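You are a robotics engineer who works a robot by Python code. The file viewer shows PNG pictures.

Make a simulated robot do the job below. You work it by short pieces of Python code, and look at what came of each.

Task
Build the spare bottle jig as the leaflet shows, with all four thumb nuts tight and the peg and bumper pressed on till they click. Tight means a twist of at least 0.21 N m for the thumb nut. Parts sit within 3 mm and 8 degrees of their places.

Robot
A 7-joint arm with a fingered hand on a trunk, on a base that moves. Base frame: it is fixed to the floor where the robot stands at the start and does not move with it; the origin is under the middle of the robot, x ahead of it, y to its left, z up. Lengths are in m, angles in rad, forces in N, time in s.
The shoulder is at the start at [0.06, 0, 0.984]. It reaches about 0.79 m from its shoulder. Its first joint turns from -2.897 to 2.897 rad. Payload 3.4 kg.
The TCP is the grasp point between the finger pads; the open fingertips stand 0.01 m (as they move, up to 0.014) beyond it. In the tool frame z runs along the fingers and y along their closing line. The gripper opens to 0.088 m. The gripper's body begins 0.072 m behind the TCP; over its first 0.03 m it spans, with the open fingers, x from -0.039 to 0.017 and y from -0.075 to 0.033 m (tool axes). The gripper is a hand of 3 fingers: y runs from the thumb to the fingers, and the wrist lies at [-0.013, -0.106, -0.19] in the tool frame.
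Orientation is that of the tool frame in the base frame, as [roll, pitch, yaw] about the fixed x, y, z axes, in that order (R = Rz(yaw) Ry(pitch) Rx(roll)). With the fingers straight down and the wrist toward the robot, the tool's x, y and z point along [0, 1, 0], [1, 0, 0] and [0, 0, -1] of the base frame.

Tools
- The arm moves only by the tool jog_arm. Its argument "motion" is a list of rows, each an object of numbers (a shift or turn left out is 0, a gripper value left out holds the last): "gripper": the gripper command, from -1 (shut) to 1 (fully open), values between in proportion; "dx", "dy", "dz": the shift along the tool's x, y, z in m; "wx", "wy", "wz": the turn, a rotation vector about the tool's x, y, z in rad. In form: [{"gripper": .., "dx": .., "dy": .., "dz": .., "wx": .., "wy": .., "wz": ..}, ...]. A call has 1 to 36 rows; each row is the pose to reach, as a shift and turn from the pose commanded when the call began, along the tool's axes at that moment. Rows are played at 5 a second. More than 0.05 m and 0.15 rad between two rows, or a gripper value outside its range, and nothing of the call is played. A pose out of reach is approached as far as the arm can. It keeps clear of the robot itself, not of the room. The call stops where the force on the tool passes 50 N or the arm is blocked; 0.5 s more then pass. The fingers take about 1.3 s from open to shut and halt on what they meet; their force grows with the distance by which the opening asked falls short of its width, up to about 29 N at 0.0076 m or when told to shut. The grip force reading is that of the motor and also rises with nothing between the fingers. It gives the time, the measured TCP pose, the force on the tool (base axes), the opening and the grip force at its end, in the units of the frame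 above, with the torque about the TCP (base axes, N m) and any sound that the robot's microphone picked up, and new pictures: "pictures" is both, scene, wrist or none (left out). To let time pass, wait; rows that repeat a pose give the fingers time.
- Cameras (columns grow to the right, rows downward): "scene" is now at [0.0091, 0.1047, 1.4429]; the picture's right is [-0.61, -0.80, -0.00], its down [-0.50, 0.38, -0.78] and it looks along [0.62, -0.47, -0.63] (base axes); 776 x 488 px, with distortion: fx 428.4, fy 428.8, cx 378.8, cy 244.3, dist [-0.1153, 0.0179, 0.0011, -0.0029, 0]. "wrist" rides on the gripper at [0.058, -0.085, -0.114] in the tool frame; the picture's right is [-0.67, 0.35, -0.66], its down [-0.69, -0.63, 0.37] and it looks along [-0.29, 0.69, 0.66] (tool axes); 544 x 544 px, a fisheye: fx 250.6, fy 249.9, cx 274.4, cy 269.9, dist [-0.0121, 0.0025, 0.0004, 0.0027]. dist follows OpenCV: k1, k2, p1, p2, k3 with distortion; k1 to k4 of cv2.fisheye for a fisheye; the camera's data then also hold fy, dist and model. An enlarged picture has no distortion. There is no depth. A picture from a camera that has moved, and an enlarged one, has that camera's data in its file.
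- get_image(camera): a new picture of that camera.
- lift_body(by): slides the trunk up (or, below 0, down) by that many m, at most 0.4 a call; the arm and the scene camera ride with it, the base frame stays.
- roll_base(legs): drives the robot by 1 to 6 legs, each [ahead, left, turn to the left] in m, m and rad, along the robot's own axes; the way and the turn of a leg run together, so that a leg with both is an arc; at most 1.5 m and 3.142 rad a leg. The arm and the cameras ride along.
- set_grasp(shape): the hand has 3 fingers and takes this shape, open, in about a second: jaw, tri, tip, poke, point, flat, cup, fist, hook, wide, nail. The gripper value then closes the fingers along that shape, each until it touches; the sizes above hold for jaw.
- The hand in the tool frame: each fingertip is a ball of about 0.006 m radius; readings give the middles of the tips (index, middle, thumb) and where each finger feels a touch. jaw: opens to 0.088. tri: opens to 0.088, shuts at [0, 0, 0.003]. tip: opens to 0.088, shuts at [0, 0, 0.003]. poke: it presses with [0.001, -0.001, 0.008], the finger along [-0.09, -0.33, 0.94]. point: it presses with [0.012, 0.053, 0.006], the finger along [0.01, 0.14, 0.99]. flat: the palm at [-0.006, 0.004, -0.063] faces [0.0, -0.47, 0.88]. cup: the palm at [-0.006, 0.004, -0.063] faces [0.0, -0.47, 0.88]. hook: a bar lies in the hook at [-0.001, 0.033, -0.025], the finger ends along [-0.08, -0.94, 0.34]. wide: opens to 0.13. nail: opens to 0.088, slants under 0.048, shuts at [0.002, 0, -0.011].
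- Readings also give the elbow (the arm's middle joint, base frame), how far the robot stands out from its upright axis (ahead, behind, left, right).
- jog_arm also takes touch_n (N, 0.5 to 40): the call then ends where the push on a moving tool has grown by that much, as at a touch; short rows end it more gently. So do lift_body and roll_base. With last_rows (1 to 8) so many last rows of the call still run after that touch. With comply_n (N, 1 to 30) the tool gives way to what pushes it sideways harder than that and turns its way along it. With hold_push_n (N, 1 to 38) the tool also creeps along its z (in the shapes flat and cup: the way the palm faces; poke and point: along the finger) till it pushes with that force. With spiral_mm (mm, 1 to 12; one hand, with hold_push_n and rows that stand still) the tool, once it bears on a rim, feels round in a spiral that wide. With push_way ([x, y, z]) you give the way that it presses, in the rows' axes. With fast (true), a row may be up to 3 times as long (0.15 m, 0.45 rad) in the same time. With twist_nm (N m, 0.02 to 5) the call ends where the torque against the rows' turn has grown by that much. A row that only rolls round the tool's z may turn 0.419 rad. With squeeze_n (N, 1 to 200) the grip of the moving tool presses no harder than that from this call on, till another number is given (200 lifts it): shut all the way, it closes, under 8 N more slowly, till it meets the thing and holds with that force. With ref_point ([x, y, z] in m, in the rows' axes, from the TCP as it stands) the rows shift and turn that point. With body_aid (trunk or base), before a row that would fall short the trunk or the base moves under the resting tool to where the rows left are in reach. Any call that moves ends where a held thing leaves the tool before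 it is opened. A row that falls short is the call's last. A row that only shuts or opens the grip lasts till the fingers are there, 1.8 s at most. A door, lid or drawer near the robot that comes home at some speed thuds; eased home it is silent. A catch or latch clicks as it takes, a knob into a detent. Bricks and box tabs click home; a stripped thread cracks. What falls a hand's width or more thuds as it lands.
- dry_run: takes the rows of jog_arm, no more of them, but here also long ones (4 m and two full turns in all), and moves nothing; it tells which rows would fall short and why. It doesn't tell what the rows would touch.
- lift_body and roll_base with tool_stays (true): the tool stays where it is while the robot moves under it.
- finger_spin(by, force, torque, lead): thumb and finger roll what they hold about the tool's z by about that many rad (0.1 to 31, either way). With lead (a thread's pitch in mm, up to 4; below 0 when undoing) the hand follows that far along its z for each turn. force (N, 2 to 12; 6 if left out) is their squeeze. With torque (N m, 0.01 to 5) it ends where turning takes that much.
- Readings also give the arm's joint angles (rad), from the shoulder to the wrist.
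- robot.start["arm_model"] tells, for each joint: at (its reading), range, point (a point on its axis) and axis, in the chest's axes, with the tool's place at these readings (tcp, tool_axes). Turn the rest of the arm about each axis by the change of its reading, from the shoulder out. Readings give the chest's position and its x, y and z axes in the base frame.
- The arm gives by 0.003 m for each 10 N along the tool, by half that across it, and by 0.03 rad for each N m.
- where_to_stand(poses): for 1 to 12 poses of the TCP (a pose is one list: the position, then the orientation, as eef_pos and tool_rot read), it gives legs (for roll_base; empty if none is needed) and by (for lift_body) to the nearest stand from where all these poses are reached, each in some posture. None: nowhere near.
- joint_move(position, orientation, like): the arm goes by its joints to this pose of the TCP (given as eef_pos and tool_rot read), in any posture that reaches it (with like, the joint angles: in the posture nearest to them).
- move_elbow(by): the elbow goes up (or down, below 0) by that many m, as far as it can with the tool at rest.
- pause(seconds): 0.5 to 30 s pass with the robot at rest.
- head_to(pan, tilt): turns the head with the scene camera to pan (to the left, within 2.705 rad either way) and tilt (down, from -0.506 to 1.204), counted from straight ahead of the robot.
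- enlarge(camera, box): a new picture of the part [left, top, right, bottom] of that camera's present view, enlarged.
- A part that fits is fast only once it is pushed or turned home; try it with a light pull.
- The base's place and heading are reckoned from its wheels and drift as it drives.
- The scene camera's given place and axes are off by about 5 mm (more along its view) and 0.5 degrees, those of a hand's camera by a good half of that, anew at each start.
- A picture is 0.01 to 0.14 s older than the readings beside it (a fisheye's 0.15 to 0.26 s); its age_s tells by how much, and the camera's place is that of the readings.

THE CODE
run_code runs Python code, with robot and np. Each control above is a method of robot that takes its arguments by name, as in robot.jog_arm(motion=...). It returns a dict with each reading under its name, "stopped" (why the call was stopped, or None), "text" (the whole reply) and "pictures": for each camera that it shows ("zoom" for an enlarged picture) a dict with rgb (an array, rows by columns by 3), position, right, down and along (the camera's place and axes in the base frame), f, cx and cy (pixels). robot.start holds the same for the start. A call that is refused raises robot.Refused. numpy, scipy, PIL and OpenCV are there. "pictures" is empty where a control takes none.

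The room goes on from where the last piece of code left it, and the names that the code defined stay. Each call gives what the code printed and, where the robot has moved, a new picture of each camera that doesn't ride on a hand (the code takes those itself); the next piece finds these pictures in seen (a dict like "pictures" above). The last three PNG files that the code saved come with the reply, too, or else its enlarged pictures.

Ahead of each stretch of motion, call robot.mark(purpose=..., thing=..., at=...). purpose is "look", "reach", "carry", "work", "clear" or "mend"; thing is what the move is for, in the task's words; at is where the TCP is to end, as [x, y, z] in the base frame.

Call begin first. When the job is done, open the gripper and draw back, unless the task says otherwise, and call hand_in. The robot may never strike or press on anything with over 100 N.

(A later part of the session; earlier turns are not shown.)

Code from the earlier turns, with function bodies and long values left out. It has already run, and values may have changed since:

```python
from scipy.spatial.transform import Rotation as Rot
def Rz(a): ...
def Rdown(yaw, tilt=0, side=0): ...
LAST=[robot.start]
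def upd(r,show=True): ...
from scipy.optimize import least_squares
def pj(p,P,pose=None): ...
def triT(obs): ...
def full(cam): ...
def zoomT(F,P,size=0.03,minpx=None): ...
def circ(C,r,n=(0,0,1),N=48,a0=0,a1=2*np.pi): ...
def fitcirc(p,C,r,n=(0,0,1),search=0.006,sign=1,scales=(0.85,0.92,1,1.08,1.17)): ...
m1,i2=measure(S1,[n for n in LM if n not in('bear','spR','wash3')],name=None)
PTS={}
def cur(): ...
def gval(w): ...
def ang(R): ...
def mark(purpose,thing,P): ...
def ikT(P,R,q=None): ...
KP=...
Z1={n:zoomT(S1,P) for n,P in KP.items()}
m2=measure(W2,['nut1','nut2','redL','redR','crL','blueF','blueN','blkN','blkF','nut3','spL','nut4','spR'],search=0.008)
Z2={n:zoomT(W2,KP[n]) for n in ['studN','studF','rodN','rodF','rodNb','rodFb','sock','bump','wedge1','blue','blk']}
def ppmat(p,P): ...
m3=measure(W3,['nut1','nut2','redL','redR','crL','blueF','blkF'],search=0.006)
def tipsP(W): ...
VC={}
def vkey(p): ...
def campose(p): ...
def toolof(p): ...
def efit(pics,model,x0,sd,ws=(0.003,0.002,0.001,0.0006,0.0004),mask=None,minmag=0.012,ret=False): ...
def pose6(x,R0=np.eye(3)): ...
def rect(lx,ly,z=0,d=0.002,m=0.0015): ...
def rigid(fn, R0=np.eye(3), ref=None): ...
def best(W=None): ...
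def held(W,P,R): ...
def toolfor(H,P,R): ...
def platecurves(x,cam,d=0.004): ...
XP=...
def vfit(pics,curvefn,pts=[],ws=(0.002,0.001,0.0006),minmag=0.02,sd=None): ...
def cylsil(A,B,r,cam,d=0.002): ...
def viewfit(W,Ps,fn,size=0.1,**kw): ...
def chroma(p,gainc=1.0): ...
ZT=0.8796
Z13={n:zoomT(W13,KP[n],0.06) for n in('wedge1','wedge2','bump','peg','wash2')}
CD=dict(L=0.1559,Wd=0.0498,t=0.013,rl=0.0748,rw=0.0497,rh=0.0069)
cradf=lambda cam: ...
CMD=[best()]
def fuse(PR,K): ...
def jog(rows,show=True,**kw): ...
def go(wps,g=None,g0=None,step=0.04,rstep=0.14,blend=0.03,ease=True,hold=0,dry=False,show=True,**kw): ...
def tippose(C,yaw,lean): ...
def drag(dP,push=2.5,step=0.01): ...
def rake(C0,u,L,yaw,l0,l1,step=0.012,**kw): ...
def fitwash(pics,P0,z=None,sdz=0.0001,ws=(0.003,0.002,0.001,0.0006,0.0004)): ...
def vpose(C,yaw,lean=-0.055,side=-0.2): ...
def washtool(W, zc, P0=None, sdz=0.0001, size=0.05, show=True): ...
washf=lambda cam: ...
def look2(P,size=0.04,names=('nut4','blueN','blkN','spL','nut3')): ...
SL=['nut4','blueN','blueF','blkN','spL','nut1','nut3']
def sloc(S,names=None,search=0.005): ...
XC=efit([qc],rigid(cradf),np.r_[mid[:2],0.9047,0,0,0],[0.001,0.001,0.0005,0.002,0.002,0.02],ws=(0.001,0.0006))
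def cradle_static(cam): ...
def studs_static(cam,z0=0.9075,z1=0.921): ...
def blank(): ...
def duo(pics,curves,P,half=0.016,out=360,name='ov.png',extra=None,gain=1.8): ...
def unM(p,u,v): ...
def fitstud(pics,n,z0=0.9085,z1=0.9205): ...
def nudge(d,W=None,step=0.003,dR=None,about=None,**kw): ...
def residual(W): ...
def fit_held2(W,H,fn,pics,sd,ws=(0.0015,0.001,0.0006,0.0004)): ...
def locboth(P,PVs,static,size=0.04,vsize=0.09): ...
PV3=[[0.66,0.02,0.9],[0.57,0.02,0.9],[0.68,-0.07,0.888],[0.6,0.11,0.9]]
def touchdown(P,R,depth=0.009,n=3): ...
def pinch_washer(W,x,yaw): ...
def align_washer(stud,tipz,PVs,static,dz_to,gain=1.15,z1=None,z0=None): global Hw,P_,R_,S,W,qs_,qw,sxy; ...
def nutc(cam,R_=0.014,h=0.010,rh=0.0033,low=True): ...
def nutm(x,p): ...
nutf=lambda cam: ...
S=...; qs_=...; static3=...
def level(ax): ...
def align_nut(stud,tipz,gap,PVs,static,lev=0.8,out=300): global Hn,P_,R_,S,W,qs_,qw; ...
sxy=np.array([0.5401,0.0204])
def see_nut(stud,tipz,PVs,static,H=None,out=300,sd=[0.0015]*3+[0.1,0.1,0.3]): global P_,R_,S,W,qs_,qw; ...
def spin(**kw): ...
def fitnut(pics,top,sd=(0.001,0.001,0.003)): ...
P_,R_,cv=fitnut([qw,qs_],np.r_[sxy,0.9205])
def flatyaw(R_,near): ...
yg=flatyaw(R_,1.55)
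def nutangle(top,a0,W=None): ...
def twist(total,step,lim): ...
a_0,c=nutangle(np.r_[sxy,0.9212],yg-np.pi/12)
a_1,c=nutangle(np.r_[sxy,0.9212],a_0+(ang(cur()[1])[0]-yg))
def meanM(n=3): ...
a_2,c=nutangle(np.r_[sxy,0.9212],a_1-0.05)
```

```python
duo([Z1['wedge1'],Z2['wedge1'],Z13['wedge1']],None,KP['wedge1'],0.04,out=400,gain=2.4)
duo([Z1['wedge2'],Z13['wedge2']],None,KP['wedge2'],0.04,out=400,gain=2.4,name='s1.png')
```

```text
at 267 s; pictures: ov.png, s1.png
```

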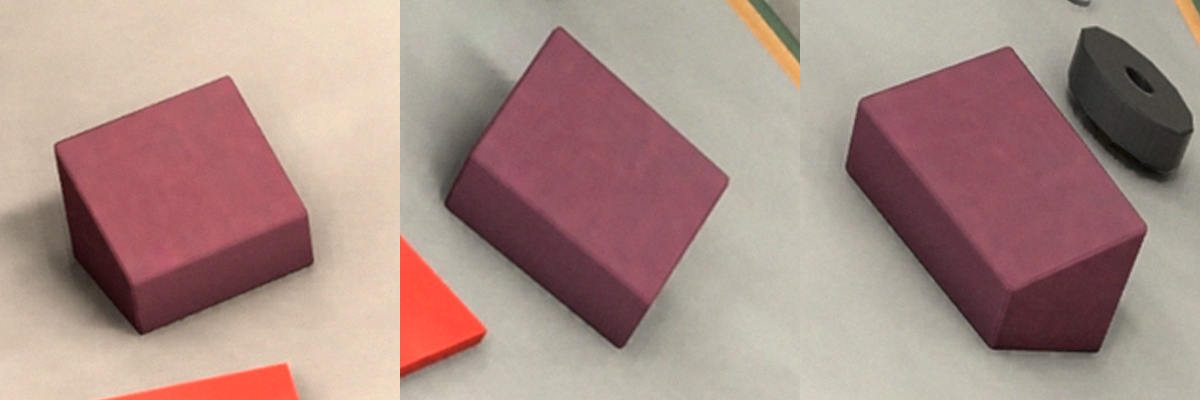

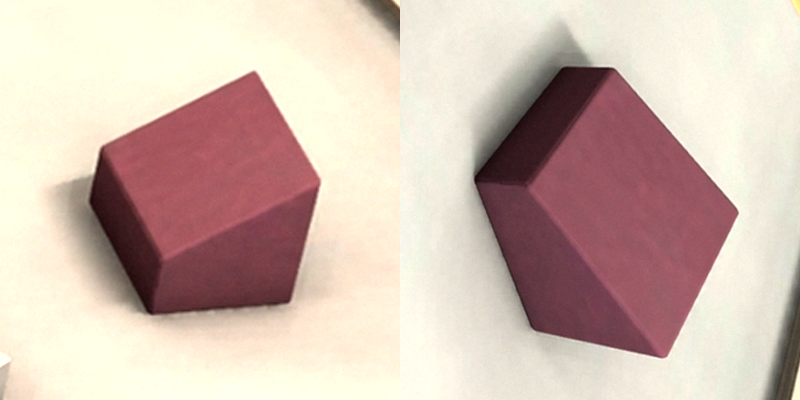

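```python
from scipy.spatial import ConvexHull
# wedge frame: x from low side to high side, y along ridge, origin at centre of the underside
def wverts(lx=0.031,ly=0.04,h0=0.014,h1=0.032):
    return np.array([[sx*lx/2,sy*ly/2,z] for sx,hh in((-1,h0),(1,h1)) for sy in(-1,1) for z in(0,hh)])
WF=[(0,1,3,2),(4,6,7,5),(0,4,5,1),(2,3,7,6),(0,2,6,4),(1,5,7,3)]
def polyedges(V,F,cam,inner=True,n=14,Vout=None):
    c=V.mean(0);vis={}
    for f in F:
        nrm=np.cross(V[f[1]]-V[f[0]],V[f[2]]-V[f[0]]);m=V[list(f)].mean(0)
        if nrm@(m-c)<0:nrm=-nrm
        for i in range(len(f)): vis.setdefault(tuple(sorted((f[i],f[(i+1)%len(f)]))),[]).append(nrm@(cam-m)>0)
    Vo=V if Vout is None else Vout
    return [np.linspace(Vo[a]*0.9+Vo[b]*0.1,Vo[a]*0.1+Vo[b]*0.9,n) for (a,b),v in vis.items() if (any(v) if inner else sum(v)==1)]
p1,p2,p3=Z1['wedge1'],Z2['wedge1'],Z13['wedge1'];p4,p5=Z1['wedge2'],Z13['wedge2']
# vertex order: 0 low,-y,bot;1 low,-y,top;2 low,+y,bot;3 low,+y,top;4 high,-y,bot;5 high,-y,top;6 high,+y,bot;7 high,+y,top
o1=[(7,unM(p1,55,146)),(5,unM(p1,229,74)),(1,unM(p1,307,211)),(0,unM(p1,314,263)),(2,unM(p1,141,334)),(3,unM(p1,133,281)),(6,unM(p1,72,255)),(7,unM(p2,159,27)),(5,unM(p2,330,179)),(0,unM(p2,221,349)),(2,unM(p2,45,203)),(4,unM(p3,298,352)),(0,unM(p3,195,350)),(5,unM(p3,347,228))]
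o2=[(7,unM(p4,255,70)),(5,unM(p4,321,181)),(4,unM(p4,291,303)),(0,unM(p4,152,314)),(2,unM(p4,90,203)),(3,unM(p4,101,148)),(7,unM(p5,339,211)),(5,unM(p5,265,358)),(4,unM(p5,132,330)),(0,unM(p5,74,180)),(3,unM(p5,213,67))]
def f(x):
    V=wverts(*x[6:]);return np.concatenate([(pj(p,Rz(x[k+2])@V[i]+[x[k],x[k+1],ZT])-[u,v])/ppmat(p,[x[k],x[k+1],ZT]) for k,o in((0,o1),(3,o2)) for i,(p,u,v) in o])*1000
s=least_squares(f,[0.885,0.275,0.2,0.865,-0.15,-1.2,0.031,0.04,0.014,0.032],x_scale=0.001);print(s.x,np.abs(s.fun).max())
WD=s.x[6:].copy()
def wedm(x,p):
    cam=Rz(x[2]).T@(campose(p)[1]-[x[0],x[1],ZT]);return [c@Rz(x[2]).T+[x[0],x[1],ZT] for c in polyedges(wverts(*WD),WF,np.round(cam,2),inner=False,Vout=wverts(*x[3:]))]
XW1=efit([chroma(p) for p in(p1,p2,p3)],wedm,np.r_[s.x[:3],WD],[0.001,0.001,0.05]+[0.001]*4,ws=(0.001,0.0006,0.0004));print(XW1)
XW2=efit([chroma(p) for p in(p4,p5)],wedm,np.r_[s.x[3:6],WD],[0.001,0.001,0.05]+[0.001]*4,ws=(0.001,0.0006,0.0004));print(XW2)
print((wverts(*XW1[3:])@Rz(XW1[2]).T+[XW1[0],XW1[1],ZT])[[3,7]])
duo([p1,p3],lambda p:wedm(XW1,p),KP['wedge1'],0.04,out=260,gain=2.4)
```

```text
[ 0.8705  0.2691  0.3041  0.8672 -0.1381 -1.7354  0.029   0.0393  0.0129  0.0285] 0.6894531899639104
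  efit n 252 inl 221 sd [0.08 0.05 3.78 0.18 0.09 0.26 0.11]
[0.8704 0.2693 0.2884 0.0297 0.0394 0.012  0.0285]
  efit n 168 inl 167 sd [0.14 0.1  6.08 0.13 0.26 0.36 0.14]
[ 0.8671 -0.1378 -1.7423  0.0291  0.0392  0.0132  0.029 ]
[[0.8505 0.284  0.8916]
 [0.879  0.2924 0.9081]]
at 267 s; pictures: ov.png
```

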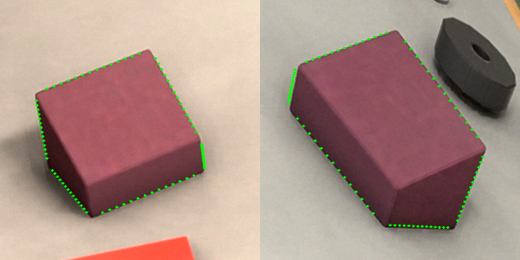

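```python
mark('clear','thumb nut',CMD[0][0]+[0,0,0.04])
jog([dict(gripper=gval(0.044),wz=-0.03),dict(wz=-0.03)],show=False)
N1=PTS['nut1'].copy()
pics=[m1['nut1']['pic'],m3['nut1']['pic'],m2['nut1']['pic']]
Pn,Rn,cv=fitnut(pics,N1,sd=(0.001,0.001,0.0003))
yg=flatyaw(Rn,-0.34);print(yg)
Rg=Rdown(yg,0.06,0.3);Pg=N1-[0,0,0.005]-Rg@[0,-0.0005,0.003]
q=LAST[0]['joint angles'];print(ikT(Pg,Rg,[-0.2,1,0,0.8,0,0.6,0]))
duo(pics,cv,N1,0.022,out=200,gain=2.4)
```

```text
efit n 390 inl 326 sd [ 0.13  0.04  0.09  5.52  4.17 19.93]
[0.9357 0.3343 0.8923] [ 0.0011 -0.0023  1.    ] 0.381431047928203
  efit n 390 inl 338 sd [ 0.13  0.04  0.09  5.41  4.19 20.76]
[0.9357 0.3343 0.8923] [-0.      0.0001  1.    ] 0.31438156650324933
  efit n 390 inl 332 sd [ 0.12  0.04  0.09  5.52  4.11 19.49]
[0.9357 0.3343 0.8923] [ 0.0014 -0.0039  1.    ] 0.3581254772960562
-0.42727280709408777
(array([-0.3157,  1.2288, -0.3271,  0.637 ,  0.0647,  0.5719,  0.8034]), np.float64(0.00013493730939404493))
at 269 s; pictures: scene, ov.png
```

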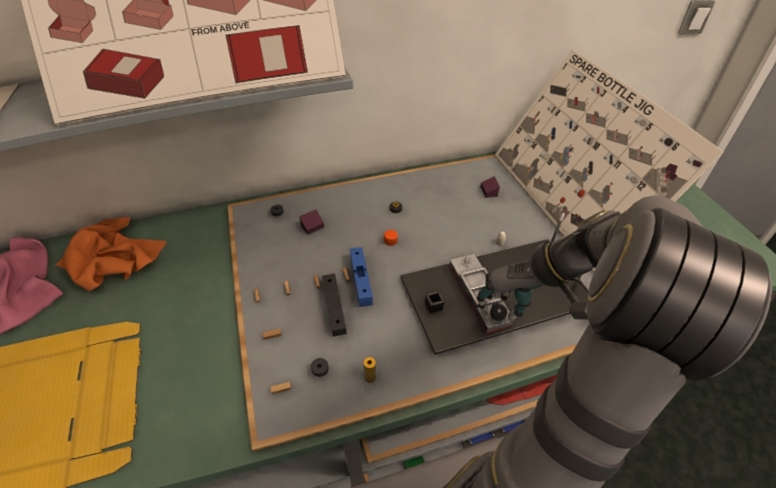

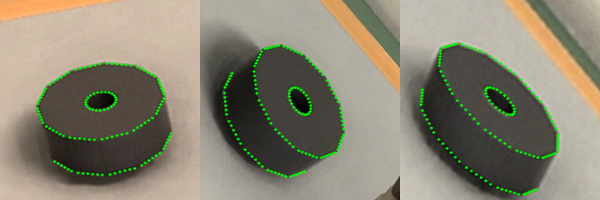

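```python
Rg=Rdown(yg,0.07,0.34);Pg=N1-[0,0,0.005]-Rg@[0,-0.0005,0.003]
mark('reach','thumb nut',Pg);P,R=CMD[0]
go([(P+[0,0,0.035],R),([0.76,0.2,0.955],Rdown(0.1,0.03,0.15)),(Pg+[-0.008,-0.004,0.04],Rg),(Pg+[0,0,0.02],Rg)],step=0.04,blend=0.015,hold=3)
W=full('wrist');qw=zoomT(W,N1,0.05);mdl=rigid(nutf,Rn);x=efit([qw],mdl,np.r_[N1,0,0,0],[0.003,0.003,0.0001,1e-3,1e-3,0.05]);print(x[:3],residual(W),tipsP(W))
duo([qw],lambda p:mdl(x,p),N1,0.035,out=300,gain=2.4)
```

```text
t273 P [0.9384 0.3324 0.911 ] yaw -0.432 lean [0.2   0.277] err [ 2.5 -0.9  0.5] F [ 0.4 -0.2 -0.1] M [-0.    0.01  0.  ] w 0.0441 gf 0.1 q [-0.36, 1.18, -0.47, 0.72, 0.31, 0.54, 0.69]
    mean force: [0.01, -0.12, 0.04] | roll: [0.175, -1.047]
  efit n 122 inl 113 sd [ 0.09  0.08  0.1   1.    1.   25.73]
[0.9347 0.3349 0.8924] [-0.0003 -0.      0.0002] [[0.9617 0.3226 0.9096]
 [0.921  0.3178 0.9451]
 [0.9104 0.3457 0.9069]]
at 273 s; pictures: scene, ov.png
```

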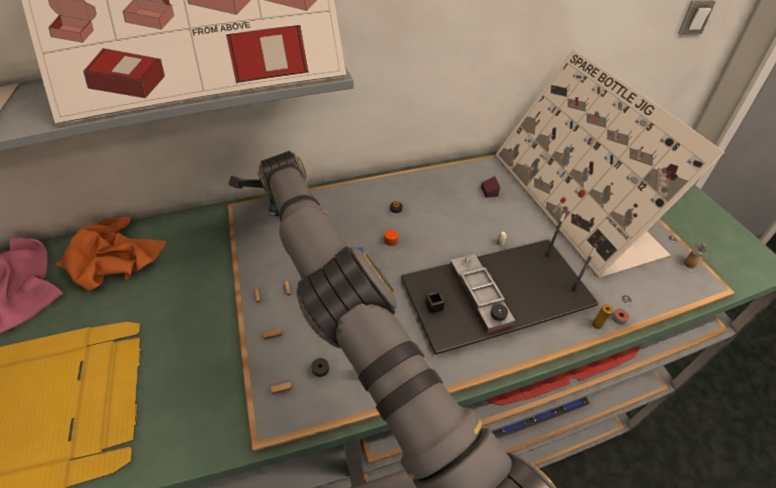

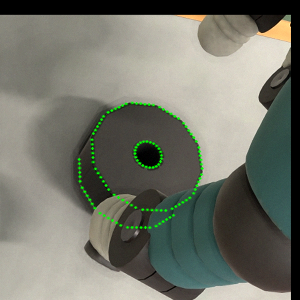

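```python
Rg=Rdown(yg,0.035,0.34);Pg=np.r_[x[:2],0.8888]-Rg@[0,-0.0005,0.003]
r=go([(Pg+[0,0,0.008],Rg),(Pg,Rg)],step=0.005,blend=0.002,hold=1,touch_n=4)
r=jog([dict(gripper=-1.0)]*4,squeeze_n=9)
if r['grip_width']>0.018:
    P,R=CMD[0];Hn=(R.T@(np.r_[x[:2],0.8924]-P),R.T@pose6(x,Rn)[1])
    Rq=Rz(0.9-yg)@R;Pq=PTS['studF']+[0,0,0.013+0.006]-Rq@Hn[0]
    mark('carry','thumb nut',Pq-[0,0,0.016])
    r=go([(P+[-0.004,0,0.02],R),(P+[-0.05,-0.015,0.055],R),([0.72,0.09,0.965],Rz(0.7-yg)@R),(Pq+[0,0,0.012],Rq),(Pq,Rq)],step=0.035,blend=0.012,hold=3)
    SL.remove('nut1');sxy=np.array([0.664,0.0203])
    see_nut('studF',0.9225,PV3,static3,out=360,sd=[0.002]*3+[0.1,0.1,0.3]);print(residual(W))
```

```text
t275 P [0.9347 0.3325 0.8904] yaw -0.433 lean [0.168 0.285] err [ 1.  -1.2 -0.5] F [ 1.4  1.1 -0.9] M [0.01 0.02 0.  ] w 0.0441 gf 0.0 q [-0.34, 1.23, -0.45, 0.65, 0.31, 0.57, 0.69]
    roll: [0.175, -0.873]
t277 P [0.9347 0.3326 0.8905] yaw -0.433 lean [0.168 0.285] err [ 0.7 -0.8 -0.3] F [-0.1 -0.2  1.1] M [0.01 0.02 0.  ] w 0.0212 gf 9.0 q [-0.34, 1.23, -0.45, 0.65, 0.31, 0.57, 0.69]
    mean force: [0.05, -0.02, 0.01] | touch: [[0.002, 0.0121, 0.0045], -, [0.0016, -0.0134, 0.0035]] | roll: [0.175, -0.873]
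t281 P [0.663  0.0207 0.939 ] yaw 0.894 lean [-0.238  0.238] err [-2.3  0.8 -1.5] F [ 0.5 -0.7 -0.4] M [0.03 0.02 0.01] w 0.0221 gf 8.9 q [0.95, 0.87, 0.47, 1.17, 0.36, 1.42, -1.47]
    mean force: [-0.1, -0.23, -0.24] | touch: [[0.0007, 0.0127, 0.0032], -, [0.0019, -0.0135, 0.0025]] | roll: [3.316, -0.524]
  view [-0.6 -0.   0.2  0.  -0.1  0.1] res 0.08
   used ['blueN', 'blueF', 'blkN', 'spL', 'nut3']
  efit n 465 inl 322 sd [0.93 1.4  0.64 0.27 0.17 0.16]
  view corr [ 1.2  0.9  0.3 -0.3  1.  -0.8] was [0. 0. 0. 0. 0. 0.]
  efit n 212 inl 190 sd [ 0.11  0.07  0.13 10.04  8.73 25.73]
part [0.6589 0.0215 0.9398] axis [-0.0105 -0.011   0.9999] in tool [ 0.0037 -0.0008  0.0008]
off [-4.9  1.4] gap 4.3
[-0.0027 -0.0005 -0.001 ]
at 281 s; pictures: scene, ov.png
```

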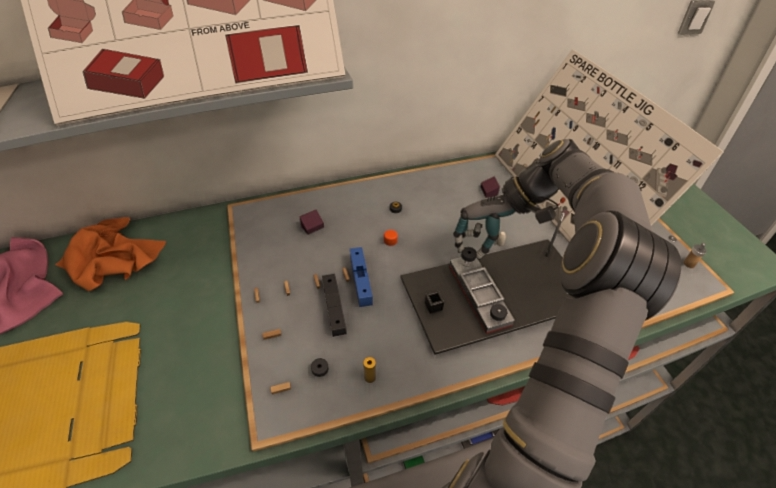

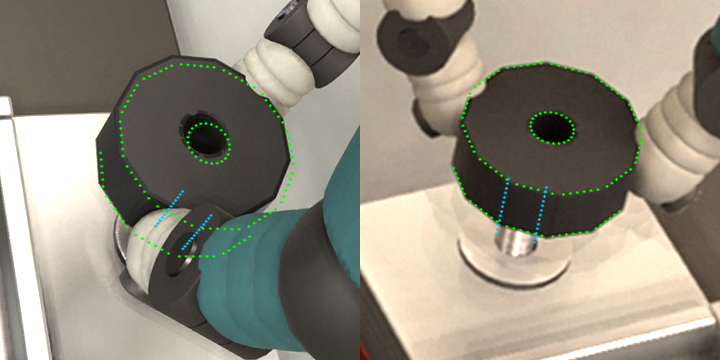

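```python
def nut_init(P0,R0,pics,search=0.006):
    o=[(p,*fitcirc(p,P0,0.0033,R0[:,2],search=search,sign=1,scales=(0.92,1,1.08))['uv']) for p in pics];X,e=triT(o);print('  hole',X,e);return X if max(e)<0.8 else P0
def refit_nut(H,tipz,out=300):
    global P_,R_
    Pt,Rt=toolof(W);X=nut_init(Pt+Rt@H[0],Rt@H[1],[qw,qs_])
    P_,R_,cv=fit_held2(W,(Rt.T@(X-Pt),H[1]),nutf,[qw,qs_],[0.0007]*3+[0.1,0.1,0.3],ws=(0.0015,0.001,0.0006,0.0004));bot=P_-0.013*R_[:,2];print('off',((bot[:2]-sxy)*1000).round(1),'gap',((bot[2]-tipz)*1000).round(1))
    duo([qw,qs_],cv,P_-[0,0,0.012],0.028,out=out,gain=2.2,extra=lambda p:cylsil(np.r_[sxy,tipz-0.014],np.r_[sxy,tipz-0.001],0.003,campose(p)[1],0.001))
def see_nut(stud,tipz,PVs,static,H=None,out=300):
    global W,S,qw,qs_
    W,S,qw,qs_=locboth(PTS[stud]+[0,0,0.005],PVs,static,size=0.05);refit_nut(H or Hn,tipz,out)
refit_nut(Hn,0.9225)
```

```text
hole [0.6578 0.0223 0.9414] [0.05, 0.05]
  efit n 241 inl 229 sd [ 0.07  0.05  0.09  8.26  7.48 20.46]
part [0.6578 0.0223 0.9412] axis [-0.0122 -0.0112  0.9999] in tool [ 0.0054 -0.0008 -0.0001]
off [-6.   2.1] gap 5.7
at 281 s; pictures: ov.png
```

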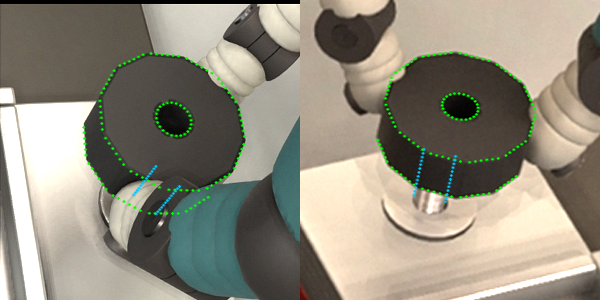

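```python
def align_nut(stud,tipz,gap,PVs,static,lev=0.8,out=260,gain=0.9):
    global Hn
    Hn=held(W,P_,R_);P,R=CMD[0];bot=P_-0.013*R_[:,2];dR=Rot.from_rotvec(np.cross(R_[:,2],[0,0,1.])*lev).as_matrix()
    Pt=toolof(W)[0];d=np.r_[(sxy-bot[:2])*gain,tipz+gap-bot[2]]+(dR-np.eye(3))@(Pt-bot)
    go([(P+d*[1,1,0.4],dR@R),(P+d,dR@R)],step=0.002,blend=0.0003,ease=False,hold=2,show=False)
    see_nut(stud,tipz,PVs,static,out=out)
align_nut('studF',0.9225,0.002,PV3,static3)
```

```text
view [-0.6 -0.3 -0.1  0.  -0.   0.1] res 0.08
   used ['blueN', 'blueF', 'blkN', 'spL', 'nut3']
  efit n 455 inl 353 sd [0.9  1.33 0.6  0.25 0.17 0.16]
  view corr [-1.1  2.2 -0.9  0.4  0.7  0.3] was [0. 0. 0. 0. 0. 0.]
  hole [0.6652 0.0196 0.9388] [0.05, 0.05]
  efit n 241 inl 220 sd [ 0.07  0.05  0.09  8.44  7.52 21.24]
part [0.6653 0.0196 0.9387] axis [0.0014 0.0053 1.    ] in tool [ 0.0055 -0.0011 -0.0005]
off [ 1.3 -0.8] gap 3.2
at 283 s; pictures: scene, ov.png
```

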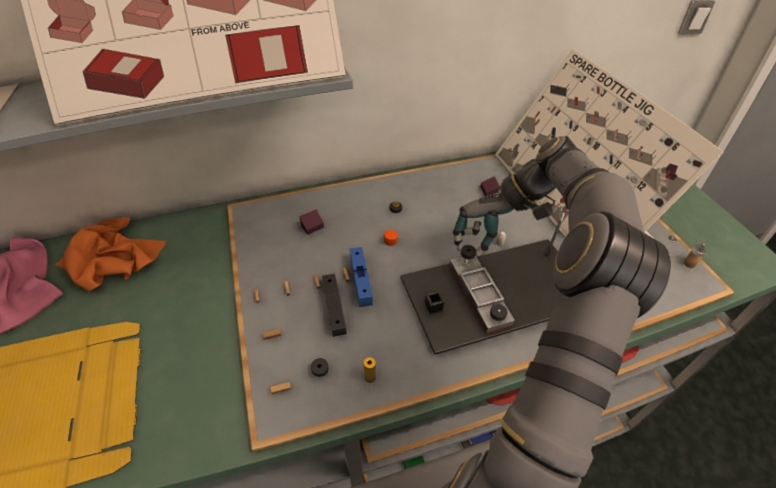

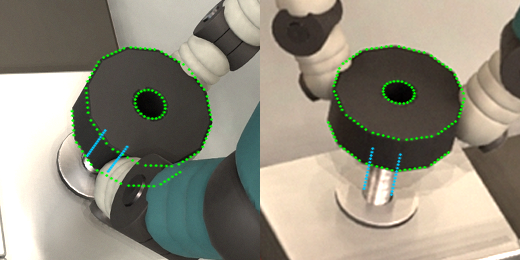

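```python
Hn=held(W,P_,R_);P,R=CMD[0];d=np.array([-0.0015,0.0009,0])
r=go([(P+d+[0,0,-0.0012],R),(P+d+[0,0,-0.017],R)],step=0.0012,blend=0.0002,ease=False,touch_n=2.5)
see_nut('studF',0.9225,PV3,static3)
```

```text
t286 STOP: stopped in row 14: the force on the tool changed by as much as was asked; the commanded po P [0.6684 0.0179 0.9235] yaw 0.893 lean [-0.25   0.225] err [0. 0. 0.] F [ 1.1 -0.4  1.7] M [ 0.   -0.01 -0.03] w 0.0222 gf 8.9 q [0.92, 0.92, 0.45, 1.13, 0.34, 1.41, -1.46]
    touch: [[0.0014, 0.0119, 0.0029], -, [0.0017, -0.0141, 0.003]] | roll: [3.316, -0.524]
  view [-0.6 -0.1  0.3  0.  -0.   0.1] res 0.08
   used ['blueN', 'blueF', 'blkN', 'spL', 'nut3']
  efit n 427 inl 329 sd [1.01 1.31 0.57 0.23 0.18 0.15]
  view corr [-4.2  1.3 -2.3  0.2  0.1  0.1] was [0. 0. 0. 0. 0. 0.]
  hole [0.663  0.0206 0.9264] [0.35, 0.35]
  efit n 244 inl 222 sd [ 0.08  0.05  0.09  8.74  7.95 22.48]
part [0.6631 0.021  0.9268] axis [0.0059 0.0003 1.    ] in tool [ 0.006  -0.0015 -0.0012]
off [-0.9  0.7] gap -8.7
at 286 s; pictures: scene, ov.png
```

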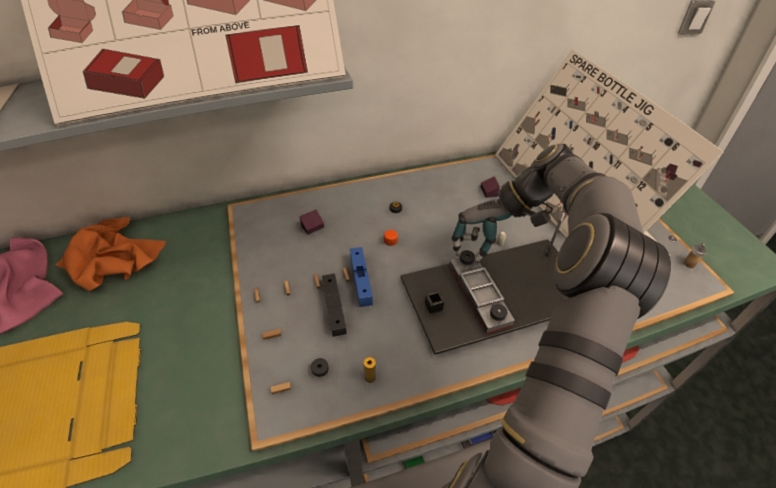

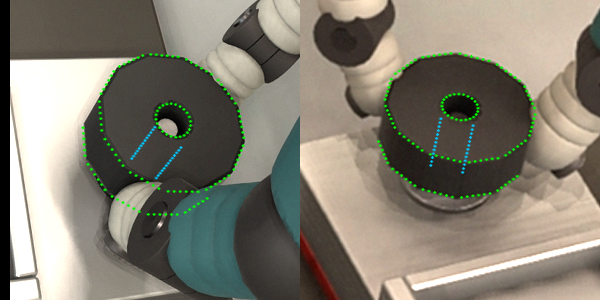

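```python
fuse(toolof(W),0.6)
Rg=Rdown(1.4);Pg=np.r_[sxy,0.9232]-Rg@[0,-0.0007,0]
mark('work','thumb nut',Pg-[0,0,0.004])
jog([dict(gripper=gval(0.04))],show=False)
go([(Pg+[0,0,0.002],Rg),(Pg,Rg)],step=0.004,rstep=0.12,blend=0.001,hold=3)
Hn=(np.array([0,-0.0007,-0.002]),Rg.T@R_)
see_nut('studF',0.9225,PV3,static3)
```

```text
t290 P [0.6655 0.0222 0.9247] yaw 1.405 lean [0.006 0.005] err [1.5 1.2 1.2] F [ 0.1 -0.1  0.7] M [-0.04  0.   -0.02] w 0.04 gf 0.0 q [0.96, 0.84, 0.55, 1.25, 0.21, 1.38, -1.99]
    mean force: [-0.18, 0.1, 0.43] | roll: [1.745, -1.047]
  view [-0.5 -0.2  0.1 -0.  -0.   0. ] res 0.09
   used ['blueN', 'blueF', 'blkN', 'spL', 'nut3']
  efit n 520 inl 439 sd [0.93 1.31 0.68 0.23 0.19 0.12]
  view corr [ 4.2  6.1 -2.9 -0.6  1.7 -0.7] was [0. 0. 0. 0. 0. 0.]
  hole [0.6642 0.02   0.926 ] [0.08, 0.08]
  efit n 249 inl 234 sd [ 0.07  0.05  0.08  7.2   7.37 20.8 ]
part [0.6641 0.0202 0.9255] axis [-0.0045 -0.0179  0.9998] in tool [ 0.0006  0.0002 -0.0018]
off [0.1 0.1] gap -10.0
at 290 s; pictures: scene, ov.png
```

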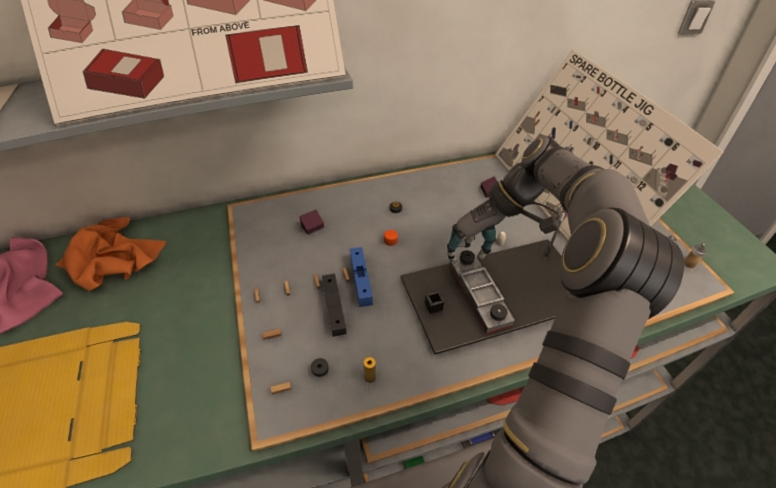

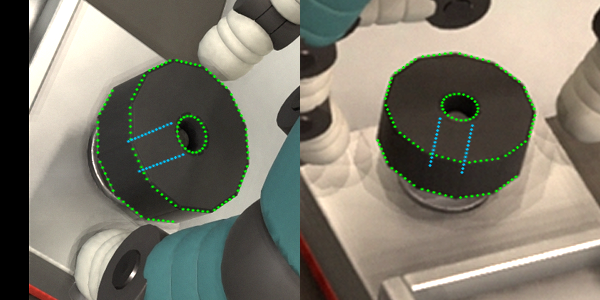

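```python
r=spin(by=26,lead=1.1);print(r['stopped'])
Hn=held(W,P_,R_);see_nut('studF',0.9225,PV3,static3)
```

```text
t380 P [0.6733 0.0125 0.9176] yaw 0.018 lean [0.009 0.002] err [0. 0. 0.] F [-7.2 -0.5  8.9] M [ 0.07  0.28 -0.01] w 0.0355 gf 0.0 q [0.93, 0.38, 0.4, 1.94, 0.62, 0.36, -1.14]
    mean force: [1.2, -3.95, 5.33] | touch: [-, -, [0.0029, -0.0248, 0.0071]] | fingers rolled: 22.689 | strokes: 33
None
  view [-0.5 -0.3  0.  -0.  -0.   0.1] res 0.07
   used ['blueN', 'blueF', 'blkN', 'spL', 'nut3']
  efit n 1028 inl 637 sd [0.5  0.53 0.43 0.08 0.09 0.08]
  view corr [ 0.   1.8 -2.   0.8  0.2  0.4] was [0. 0. 0. 0. 0. 0.]
  hole [0.5858 0.072  1.0319] [3.21, 3.21]
  efit n 152 inl 122 sd [ 0.36  0.25  0.46 16.18 10.81 36.82]
part [0.6729 0.0137 0.9194] axis [-0.0163 -0.0955  0.9953] in tool [ 0.0004  0.0003 -0.002 ]
off [ 9.1 -5.4] gap -16.1
at 380 s; pictures: scene, ov.png
```

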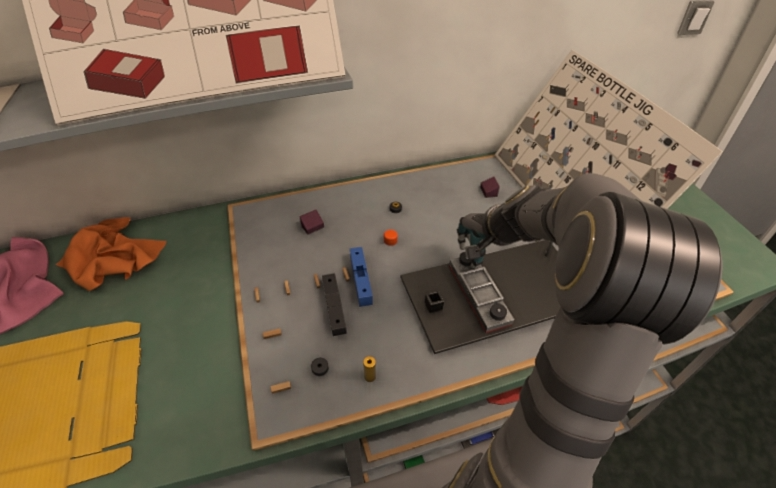

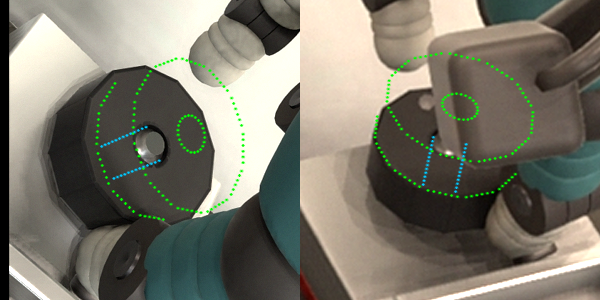

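```python
print(LAST[0]['fingertips'])
mark('work','thumb nut',np.r_[sxy,0.919])
P,R=CMD[0]
r=go([(P+[-0.0015,0.0005,0.004],R),(P+[-0.004,0.003,0.012],R)],step=0.004,blend=0.001,ease=False)
Rg=Rdown(1.55);Pg=np.r_[sxy,0.9195]-Rg@[0,-0.0007,0]
go([(Pg+[0,0,0.008],Rdown(1.1)),(Pg,Rg)],g=gval(0.043),step=0.005,blend=0.002,hold=3)
Hn=(np.array([0,-0.0007,-0.002]),Rg.T@Rz(0));see_nut('studF',0.9225,PV3,static3)
```

```text
[[0.0009, 0.0236, 0.0034], [-0.0085, -0.0035, -0.0406], [0.0, -0.0244, 0.0032]]
t382 P [0.6696 0.0159 0.9294] yaw 0.018 lean [0.009 0.   ] err [ 1.1 -0.1  0.1] F [-1.5 -1.1  1.9] M [-0.04  0.05  0.03] w 0.0325 gf 0.0 q [0.93, 0.34, 0.4, 1.95, 0.62, 0.39, -1.12]
    touch: [-, -, [0.0008, -0.0181, 0.0078]] | roll: [0.349, -2.269]
t385 P [0.6646 0.0217 0.9176] yaw 1.543 lean [-0.002  0.004] err [ 0.8  0.4 -1.9] F [-0.3 -0.2 -1. ] M [-0.03  0.01 -0.03] w 0.043 gf 0.1 q [0.91, 0.9, 0.54, 1.16, 0.16, 1.47, -2.07]
    mean force: [-0.18, -0.37, 0.23] | roll: [1.745, -1.047]
  view [-0.6 -0.1  0.2  0.  -0.   0.1] res 0.07
   used ['blueN', 'blueF', 'blkN', 'spL', 'nut3']
  efit n 644 inl 510 sd [1.12 1.08 0.66 0.18 0.23 0.13]
  view corr [ 7.   3.  -0.3 -0.1  1.6 -1.3] was [0. 0. 0. 0. 0. 0.]
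  hole [0.6621 0.0153 0.9286] [1.88, 1.88]
  efit n 255 inl 234 sd [ 0.07  0.05  0.07  6.96  7.11 19.41]
part [0.6641 0.02   0.9214] axis [-0.0077 -0.0135  0.9999] in tool [-0.0003  0.0006 -0.0033]
off [ 0.2 -0.1] gap -14.1
at 385 s; pictures: scene, ov.png
```

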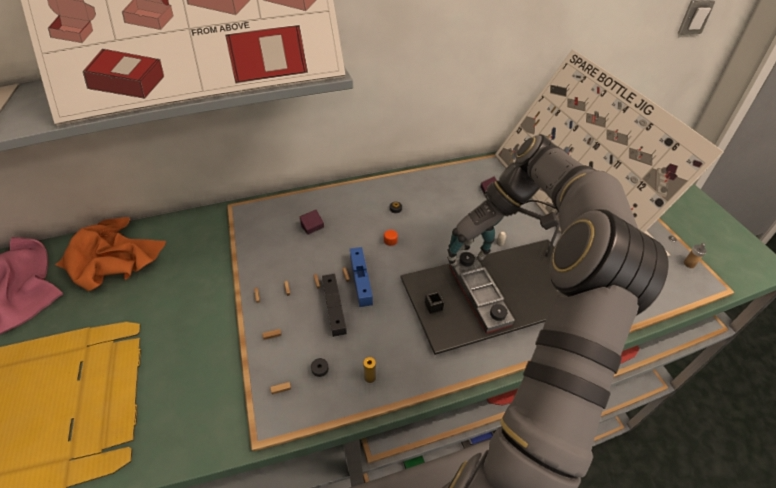

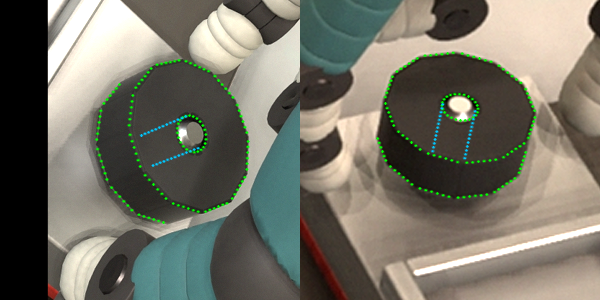

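```python
r=jog([dict(gripper=-1.0)]*3,squeeze_n=27)
r=twist(0.72,0.04,0.3)
m=meanM(2);blank()
```

```text
t387 P [0.6648 0.0207 0.9182] yaw 1.541 lean [-0.002  0.004] err [ 1.1 -0.6 -0.7] F [-1.  -0.9  0.1] M [-0.02 -0.01 -0.04] w 0.0195 gf 27.5 q [0.91, 0.9, 0.54, 1.15, 0.16, 1.47, -2.06]
    mean force: [-0.38, -0.1, 0.18] | touch: [[0.0006, 0.0125, 0.0035], -, [0.0018, -0.0124, 0.0018]] | roll: [1.745, -1.047]
t391 STOP: stopped in row 12: the torque grew by the amount asked; the commanded pose is now the meas P [0.6645 0.0209 0.918 ] yaw 1.112 lean [-0.002  0.005] err [0. 0. 0.] F [ 2.1 -1.5  0.4] M [ 0.01 -0.01  0.35] w 0.0184 gf 27.0 q [1.01, 0.74, 0.52, 1.44, 0.33, 1.16, -1.84]
    touch: [[0.0012, 0.0133, 0.0028], -, [0.0007, -0.0127, 0.0021]] | roll: [1.396, -1.571]
Mz [0.33, 0.35] 0.34
at 392 s; pictures: scene, n.png
```

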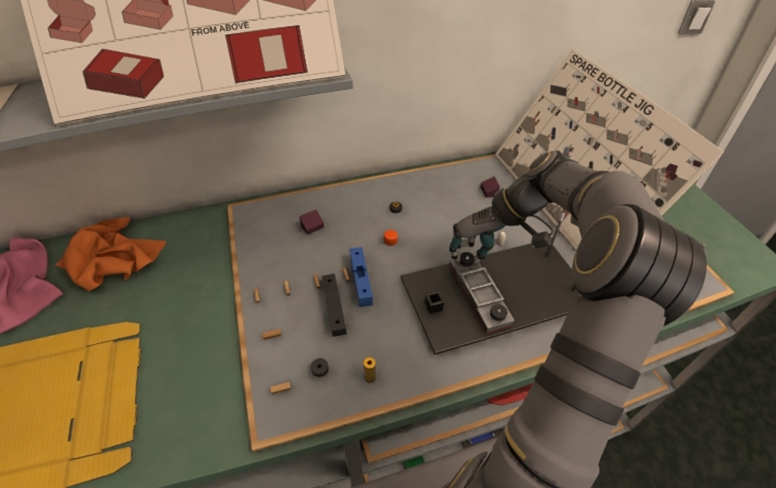

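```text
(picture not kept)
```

```python
mark('clear','thumb nut',CMD[0][0]+[0,0,0.04])
jog([dict(gripper=gval(0.046),wz=-0.02),dict(wz=-0.02)],show=False)
WD=np.array([0.0295,0.0394,0.0128,0.0288])
wedf=lambda cam:polyedges(wverts(*WD),WF,cam,inner=False)
ywd=0.292;Pw1=np.r_[XW1[:2],ZT]
Rg=Rdown(ywd-np.pi/2,0,0.36);Cg=Pw1+Rz(ywd)@[0.004,0,0.0155];Pg=Cg-Rg@[0,-0.0005,0.003]
mark('reach','wedge',Pg);P,R=CMD[0]
wps=[(P+[0,0,0.035],R),([0.76,0.15,0.96],Rdown(-0.3,0,0.15)),(Pg+[-0.01,-0.003,0.048],Rg),(Pg+[0,0,0.028],Rg)]
go(wps,dry=True)
go(wps,g=gval(0.06),g0=0.3,blend=0.015,hold=3)
W=full('wrist');qw=zoomT(W,Cg,0.07);mdl=rigid(wedf,Rz(ywd));x=efit([chroma(qw)],mdl,np.r_[Pw1,0,0,0],[0.003,0.003,0.0003,1e-3,1e-3,0.05]);print(x,residual(W),tipsP(W))
duo([qw],lambda p:mdl(x,p),Cg,0.045,out=300,gain=2.4)
```

```text
ik err 0.0002 [-0.63  1.1  -0.8   0.96  0.04  0.91  1.71] 20 rows
t398 P [0.875  0.268  0.9236] yaw -1.284 lean [0.34  0.099] err [ 1.9 -1.3 -1.3] F [-0.3 -0.6 -0.8] M [0.01 0.02 0.02] w 0.0593 gf 0.0 q [-0.62, 1.1, -0.78, 0.94, 0.02, 0.91, 1.72]
    mean force: [0.04, 0.11, -0.07] | roll: [0.175, -1.396]
  efit n 56 inl 56 sd [0.1  0.21 0.27 1.   1.   6.08]
[ 0.871   0.2709  0.8796 -0.      0.      0.0004] [ 0.001  -0.0002 -0.001 ] [[0.8867 0.2353 0.9218]
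 [0.8537 0.2663 0.9594]
 [0.8655 0.3053 0.9221]]
at 398 s; pictures: scene, ov.png
```

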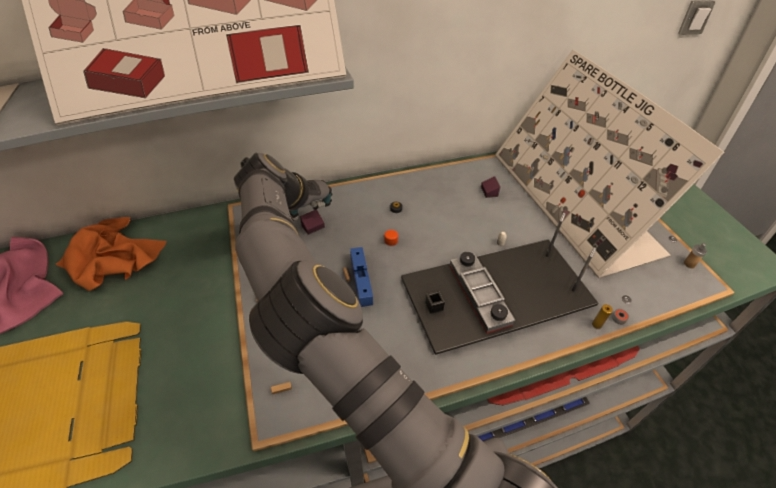

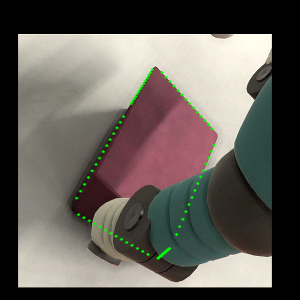

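```python
S=full('scene');sloc(S);qc=zoomT(S,[0.602,0.02,0.91],0.07)
XC=efit([qc],rigid(cradf),XC,[0.001,0.001,0.0005,0.002,0.002,0.02],ws=(0.001,0.0006));print(XC)
def pockc(px=0.0177,lx=0.0314,ly=0.0417): return [e*[lx/0.0314,ly/0.0417,1]+[s*px,0,CD['rh']] for s in(1,-1) for e in rect(0.0314,0.0417,0,d=0.0015,m=0.002)]
pm=lambda x,p:[c@pose6(XC)[1].T+XC[:3] for c in pockc(*x)]
xp=efit([qc],pm,[0.0177,0.0314,0.0417],[0.001]*3,ws=(0.0012,0.0008,0.0005));print(xp)
duo([qc],lambda p:pm(xp,p),XC[:3],0.05,out=420,name='s1.png',gain=1.3)
Pw1=np.r_[x[:2],ZT];Cg=Pw1+Rz(ywd)@[0.004,0,0.0155];Pg=Cg-Rg@[0,-0.0005,0.003]-0.4*residual(W)
go([(Pg+[0,0,0.012],Rg),(Pg,Rg)],step=0.01,blend=0.003,hold=1)
r=jog([dict(gripper=-1.0)]*3,squeeze_n=12)
```

```text
view [-0.6 -0.2 -0.1 -0.   0.   0. ] res 0.01
   used ['blueN', 'blueF']
  efit n 337 inl 303 sd [0.23 0.18 0.36 1.62 1.37 0.98]
[ 0.6021  0.0208  0.9056 -0.0005  0.0013 -0.0036]
  efit n 172 inl 172 sd [0.05 0.11 0.11]
[0.0178 0.032  0.0421]
t399 P [0.8755 0.269  0.897 ] yaw -1.284 lean [0.34  0.099] err [ 2.  -1.4 -0.7] F [ 0.1  0.3 -1.1] M [0.04 0.02 0.  ] w 0.0593 gf 0.0 q [-0.62, 1.15, -0.78, 0.95, 0.03, 0.87, 1.75]
    roll: [0.175, -2.793]
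t401 P [0.8755 0.2688 0.897 ] yaw -1.284 lean [0.34  0.099] err [ 1.4 -1.  -0.5] F [ 0.2 -0.4 -0.5] M [0.03 0.03 0.03] w 0.0342 gf 12.3 q [-0.62, 1.15, -0.78, 0.95, 0.03, 0.87, 1.75]
    mean force: [0.09, -0.18, 0.16] | touch: [[-0.0001, 0.0193, 0.003], -, [-0.0004, -0.0213, 0.0022]] | roll: [0.175, -2.793]
at 401 s; pictures: scene, s1.png
```

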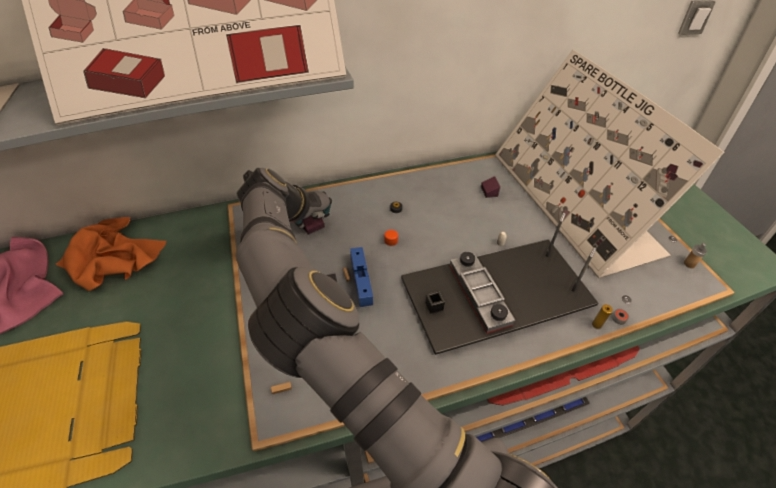

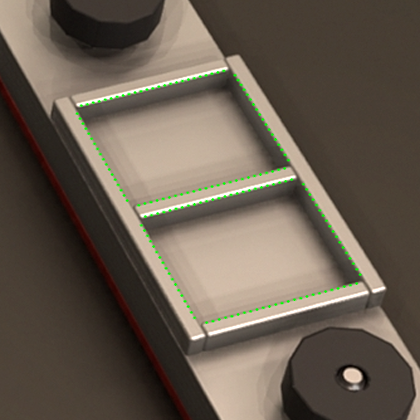

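```python
P,R=best();Hwd=(R.T@(Pw1-P),R.T@Rz(ywd));P,R=CMD[0]
pkF=pose6(XC)[1]@[0.0178,0,0]+XC[:3];pkN=pose6(XC)[1]@[-0.0178,0,0]+XC[:3]
Pq,Rq=toolfor(Hwd,pkF+[0,0,0.0069+0.007],Rz(XC[5]))
mark('carry','wedge',Pq-[0,0,0.013])
go([(P+[-0.004,0,0.03],R),(P+[-0.06,-0.05,0.06],R),(Pq+[0.005,0.01,0.025],Rq),(Pq,Rq)],step=0.035,blend=0.012,hold=3)
W=full('wrist')
def static4(cam):
    cs=platecurves(XP,cam)+cradle_static(cam)
    for n in('studN','studF'): cs+=[circ(PTS[n],0.002,N=16)]
    return cs
PV5=[[0.66,0.02,0.91],[0.58,0.02,0.91],[0.68,-0.07,0.888],[0.6,0.11,0.9],[0.68,0.11,0.888]]
pv,cs=viewfit(W,PV5,static4,size=0.09)
def fit_wedge(W,H):
    Pt,Rt=toolof(W);P=Pt+Rt@H[0];R=Rt@H[1];q=zoomT(W,P+[0,0,0.008],0.07);mdl=rigid(wedf,R)
    x=efit([chroma(q)],mdl,np.r_[P,0,0,0],[0.002]*3+[0.05]*3,ws=(0.003,0.002,0.001,0.0006,0.0004));P,R=pose6(x,R);print('wedge',P,Rot.from_matrix(R).as_rotvec(),'moved in hand',(Rt.T@(P-Pt)-H[0])*1000)
    duo([q],lambda p:mdl(x,p),P+[0,0,0.004],0.04,out=480,gain=2,extra=lambda p:pm(xp,p));return P,R
P_,R_=fit_wedge(W,Hwd);print(pkF,residual(W))
```

```text
t405 P [0.6242 0.0196 0.9383] yaw -1.577 lean [ 0.354 -0.003] err [0.8 1.4 1. ] F [ 0.3 -0.2  0.2] M [ 0.02  0.01 -0.01] w 0.0334 gf 11.8 q [-1.02, 0.47, -1.39, 2.25, -0.29, 0.32, 1.72]
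    mean force: [-0.01, -0.25, 0.0] | touch: [[-0.0002, 0.0193, 0.0033], -, [0.0004, -0.0203, 0.002]] | roll: [2.793, -6.283]
  efit n 703 inl 513 sd [0.84 0.83 0.7  0.19 0.16 0.09]
  view corr [-7.8 -4.2  0.2  1.9 -2.8 -0.4] was [0. 0. 0. 0. 0. 0.]
  efit n 57 inl 54 sd [ 0.11  0.59  0.67 30.24 11.08  8.18]
wedge [0.6203 0.0194 0.9218] [ 0.0045 -0.0055 -0.0095] moved in hand [1.0466 1.0215 0.0894]
[0.6199 0.0207 0.9056] [-0.0007 -0.0007  0.0019]
at 405 s; pictures: scene, ov.png
```

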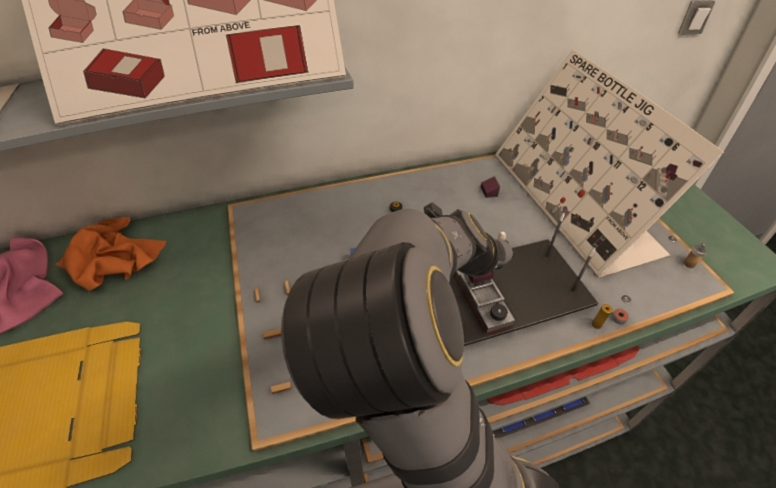

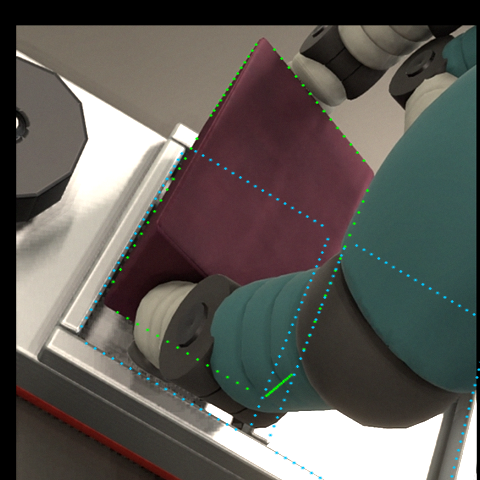

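```python
def static5(cam): return static4(cam)+pm(xp,None)
VC[vkey(W)]=np.zeros(6);cs=vfit(pv,static5,ws=(0.003,0.002,0.001,0.0006))
S=full('scene');VC[vkey(S)]=np.array([-0.0006,-0.0002,0,0,0,0]);ps=[zoomT(S,[0.58,0.02,0.91],0.12),zoomT(S,[0.6,-0.14,0.9],0.2)];vfit(ps,static5,ws=(0.0015,0.001,0.0006),sd=[0.001]*3+[0.0003]*3)
def fit_wedge(W,H,extra=[],out=400):
    Pt,Rt=toolof(W);P=Pt+Rt@H[0];R=Rt@H[1];q=zoomT(W,P+[0,0,0.008],0.07);mdl=rigid(wedf,R);qq=[q]+extra
    x=efit([chroma(k) for k in qq],mdl,np.r_[P,0,0,0],[0.002]*3+[0.05]*3,ws=(0.003,0.002,0.001,0.0006,0.0004),minmag=0.02);P,R=pose6(x,R);print('wedge',P,Rot.from_matrix(R).as_rotvec(),'moved in hand',(Rt.T@(P-Pt)-H[0])*1000)
    duo(qq,lambda p:mdl(x,p),P+[0,0,0.004],0.04,out=out,gain=2,extra=lambda p:pm(xp,p));return P,R
P_,R_=fit_wedge(W,Hwd,[ps[0]],out=460);print(pkF,residual(W))
```

```text
efit n 840 inl 611 sd [0.8  0.83 0.66 0.18 0.15 0.1 ]
  view corr [-9.3 -3.8 -1.2  1.6 -3.2 -0.3] was [0. 0. 0. 0. 0. 0.]
  efit n 771 inl 701 sd [0.35 0.32 0.45 0.23 0.25 0.23]
  view corr [-0.5 -0.1 -0.   0.1  0.1  0. ] was [-0.6 -0.2  0.   0.   0.   0. ]
  efit n 93 inl 76 sd [ 0.11  0.2   0.23 18.05 11.74  7.55]
wedge [0.6204 0.0186 0.9204] [-0.006  -0.0122 -0.0038] moved in hand [0.531  1.6966 1.3422]
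[0.6199 0.0207 0.9056] [-0.0005 -0.0008  0.0018]
at 405 s; pictures: ov.png
```

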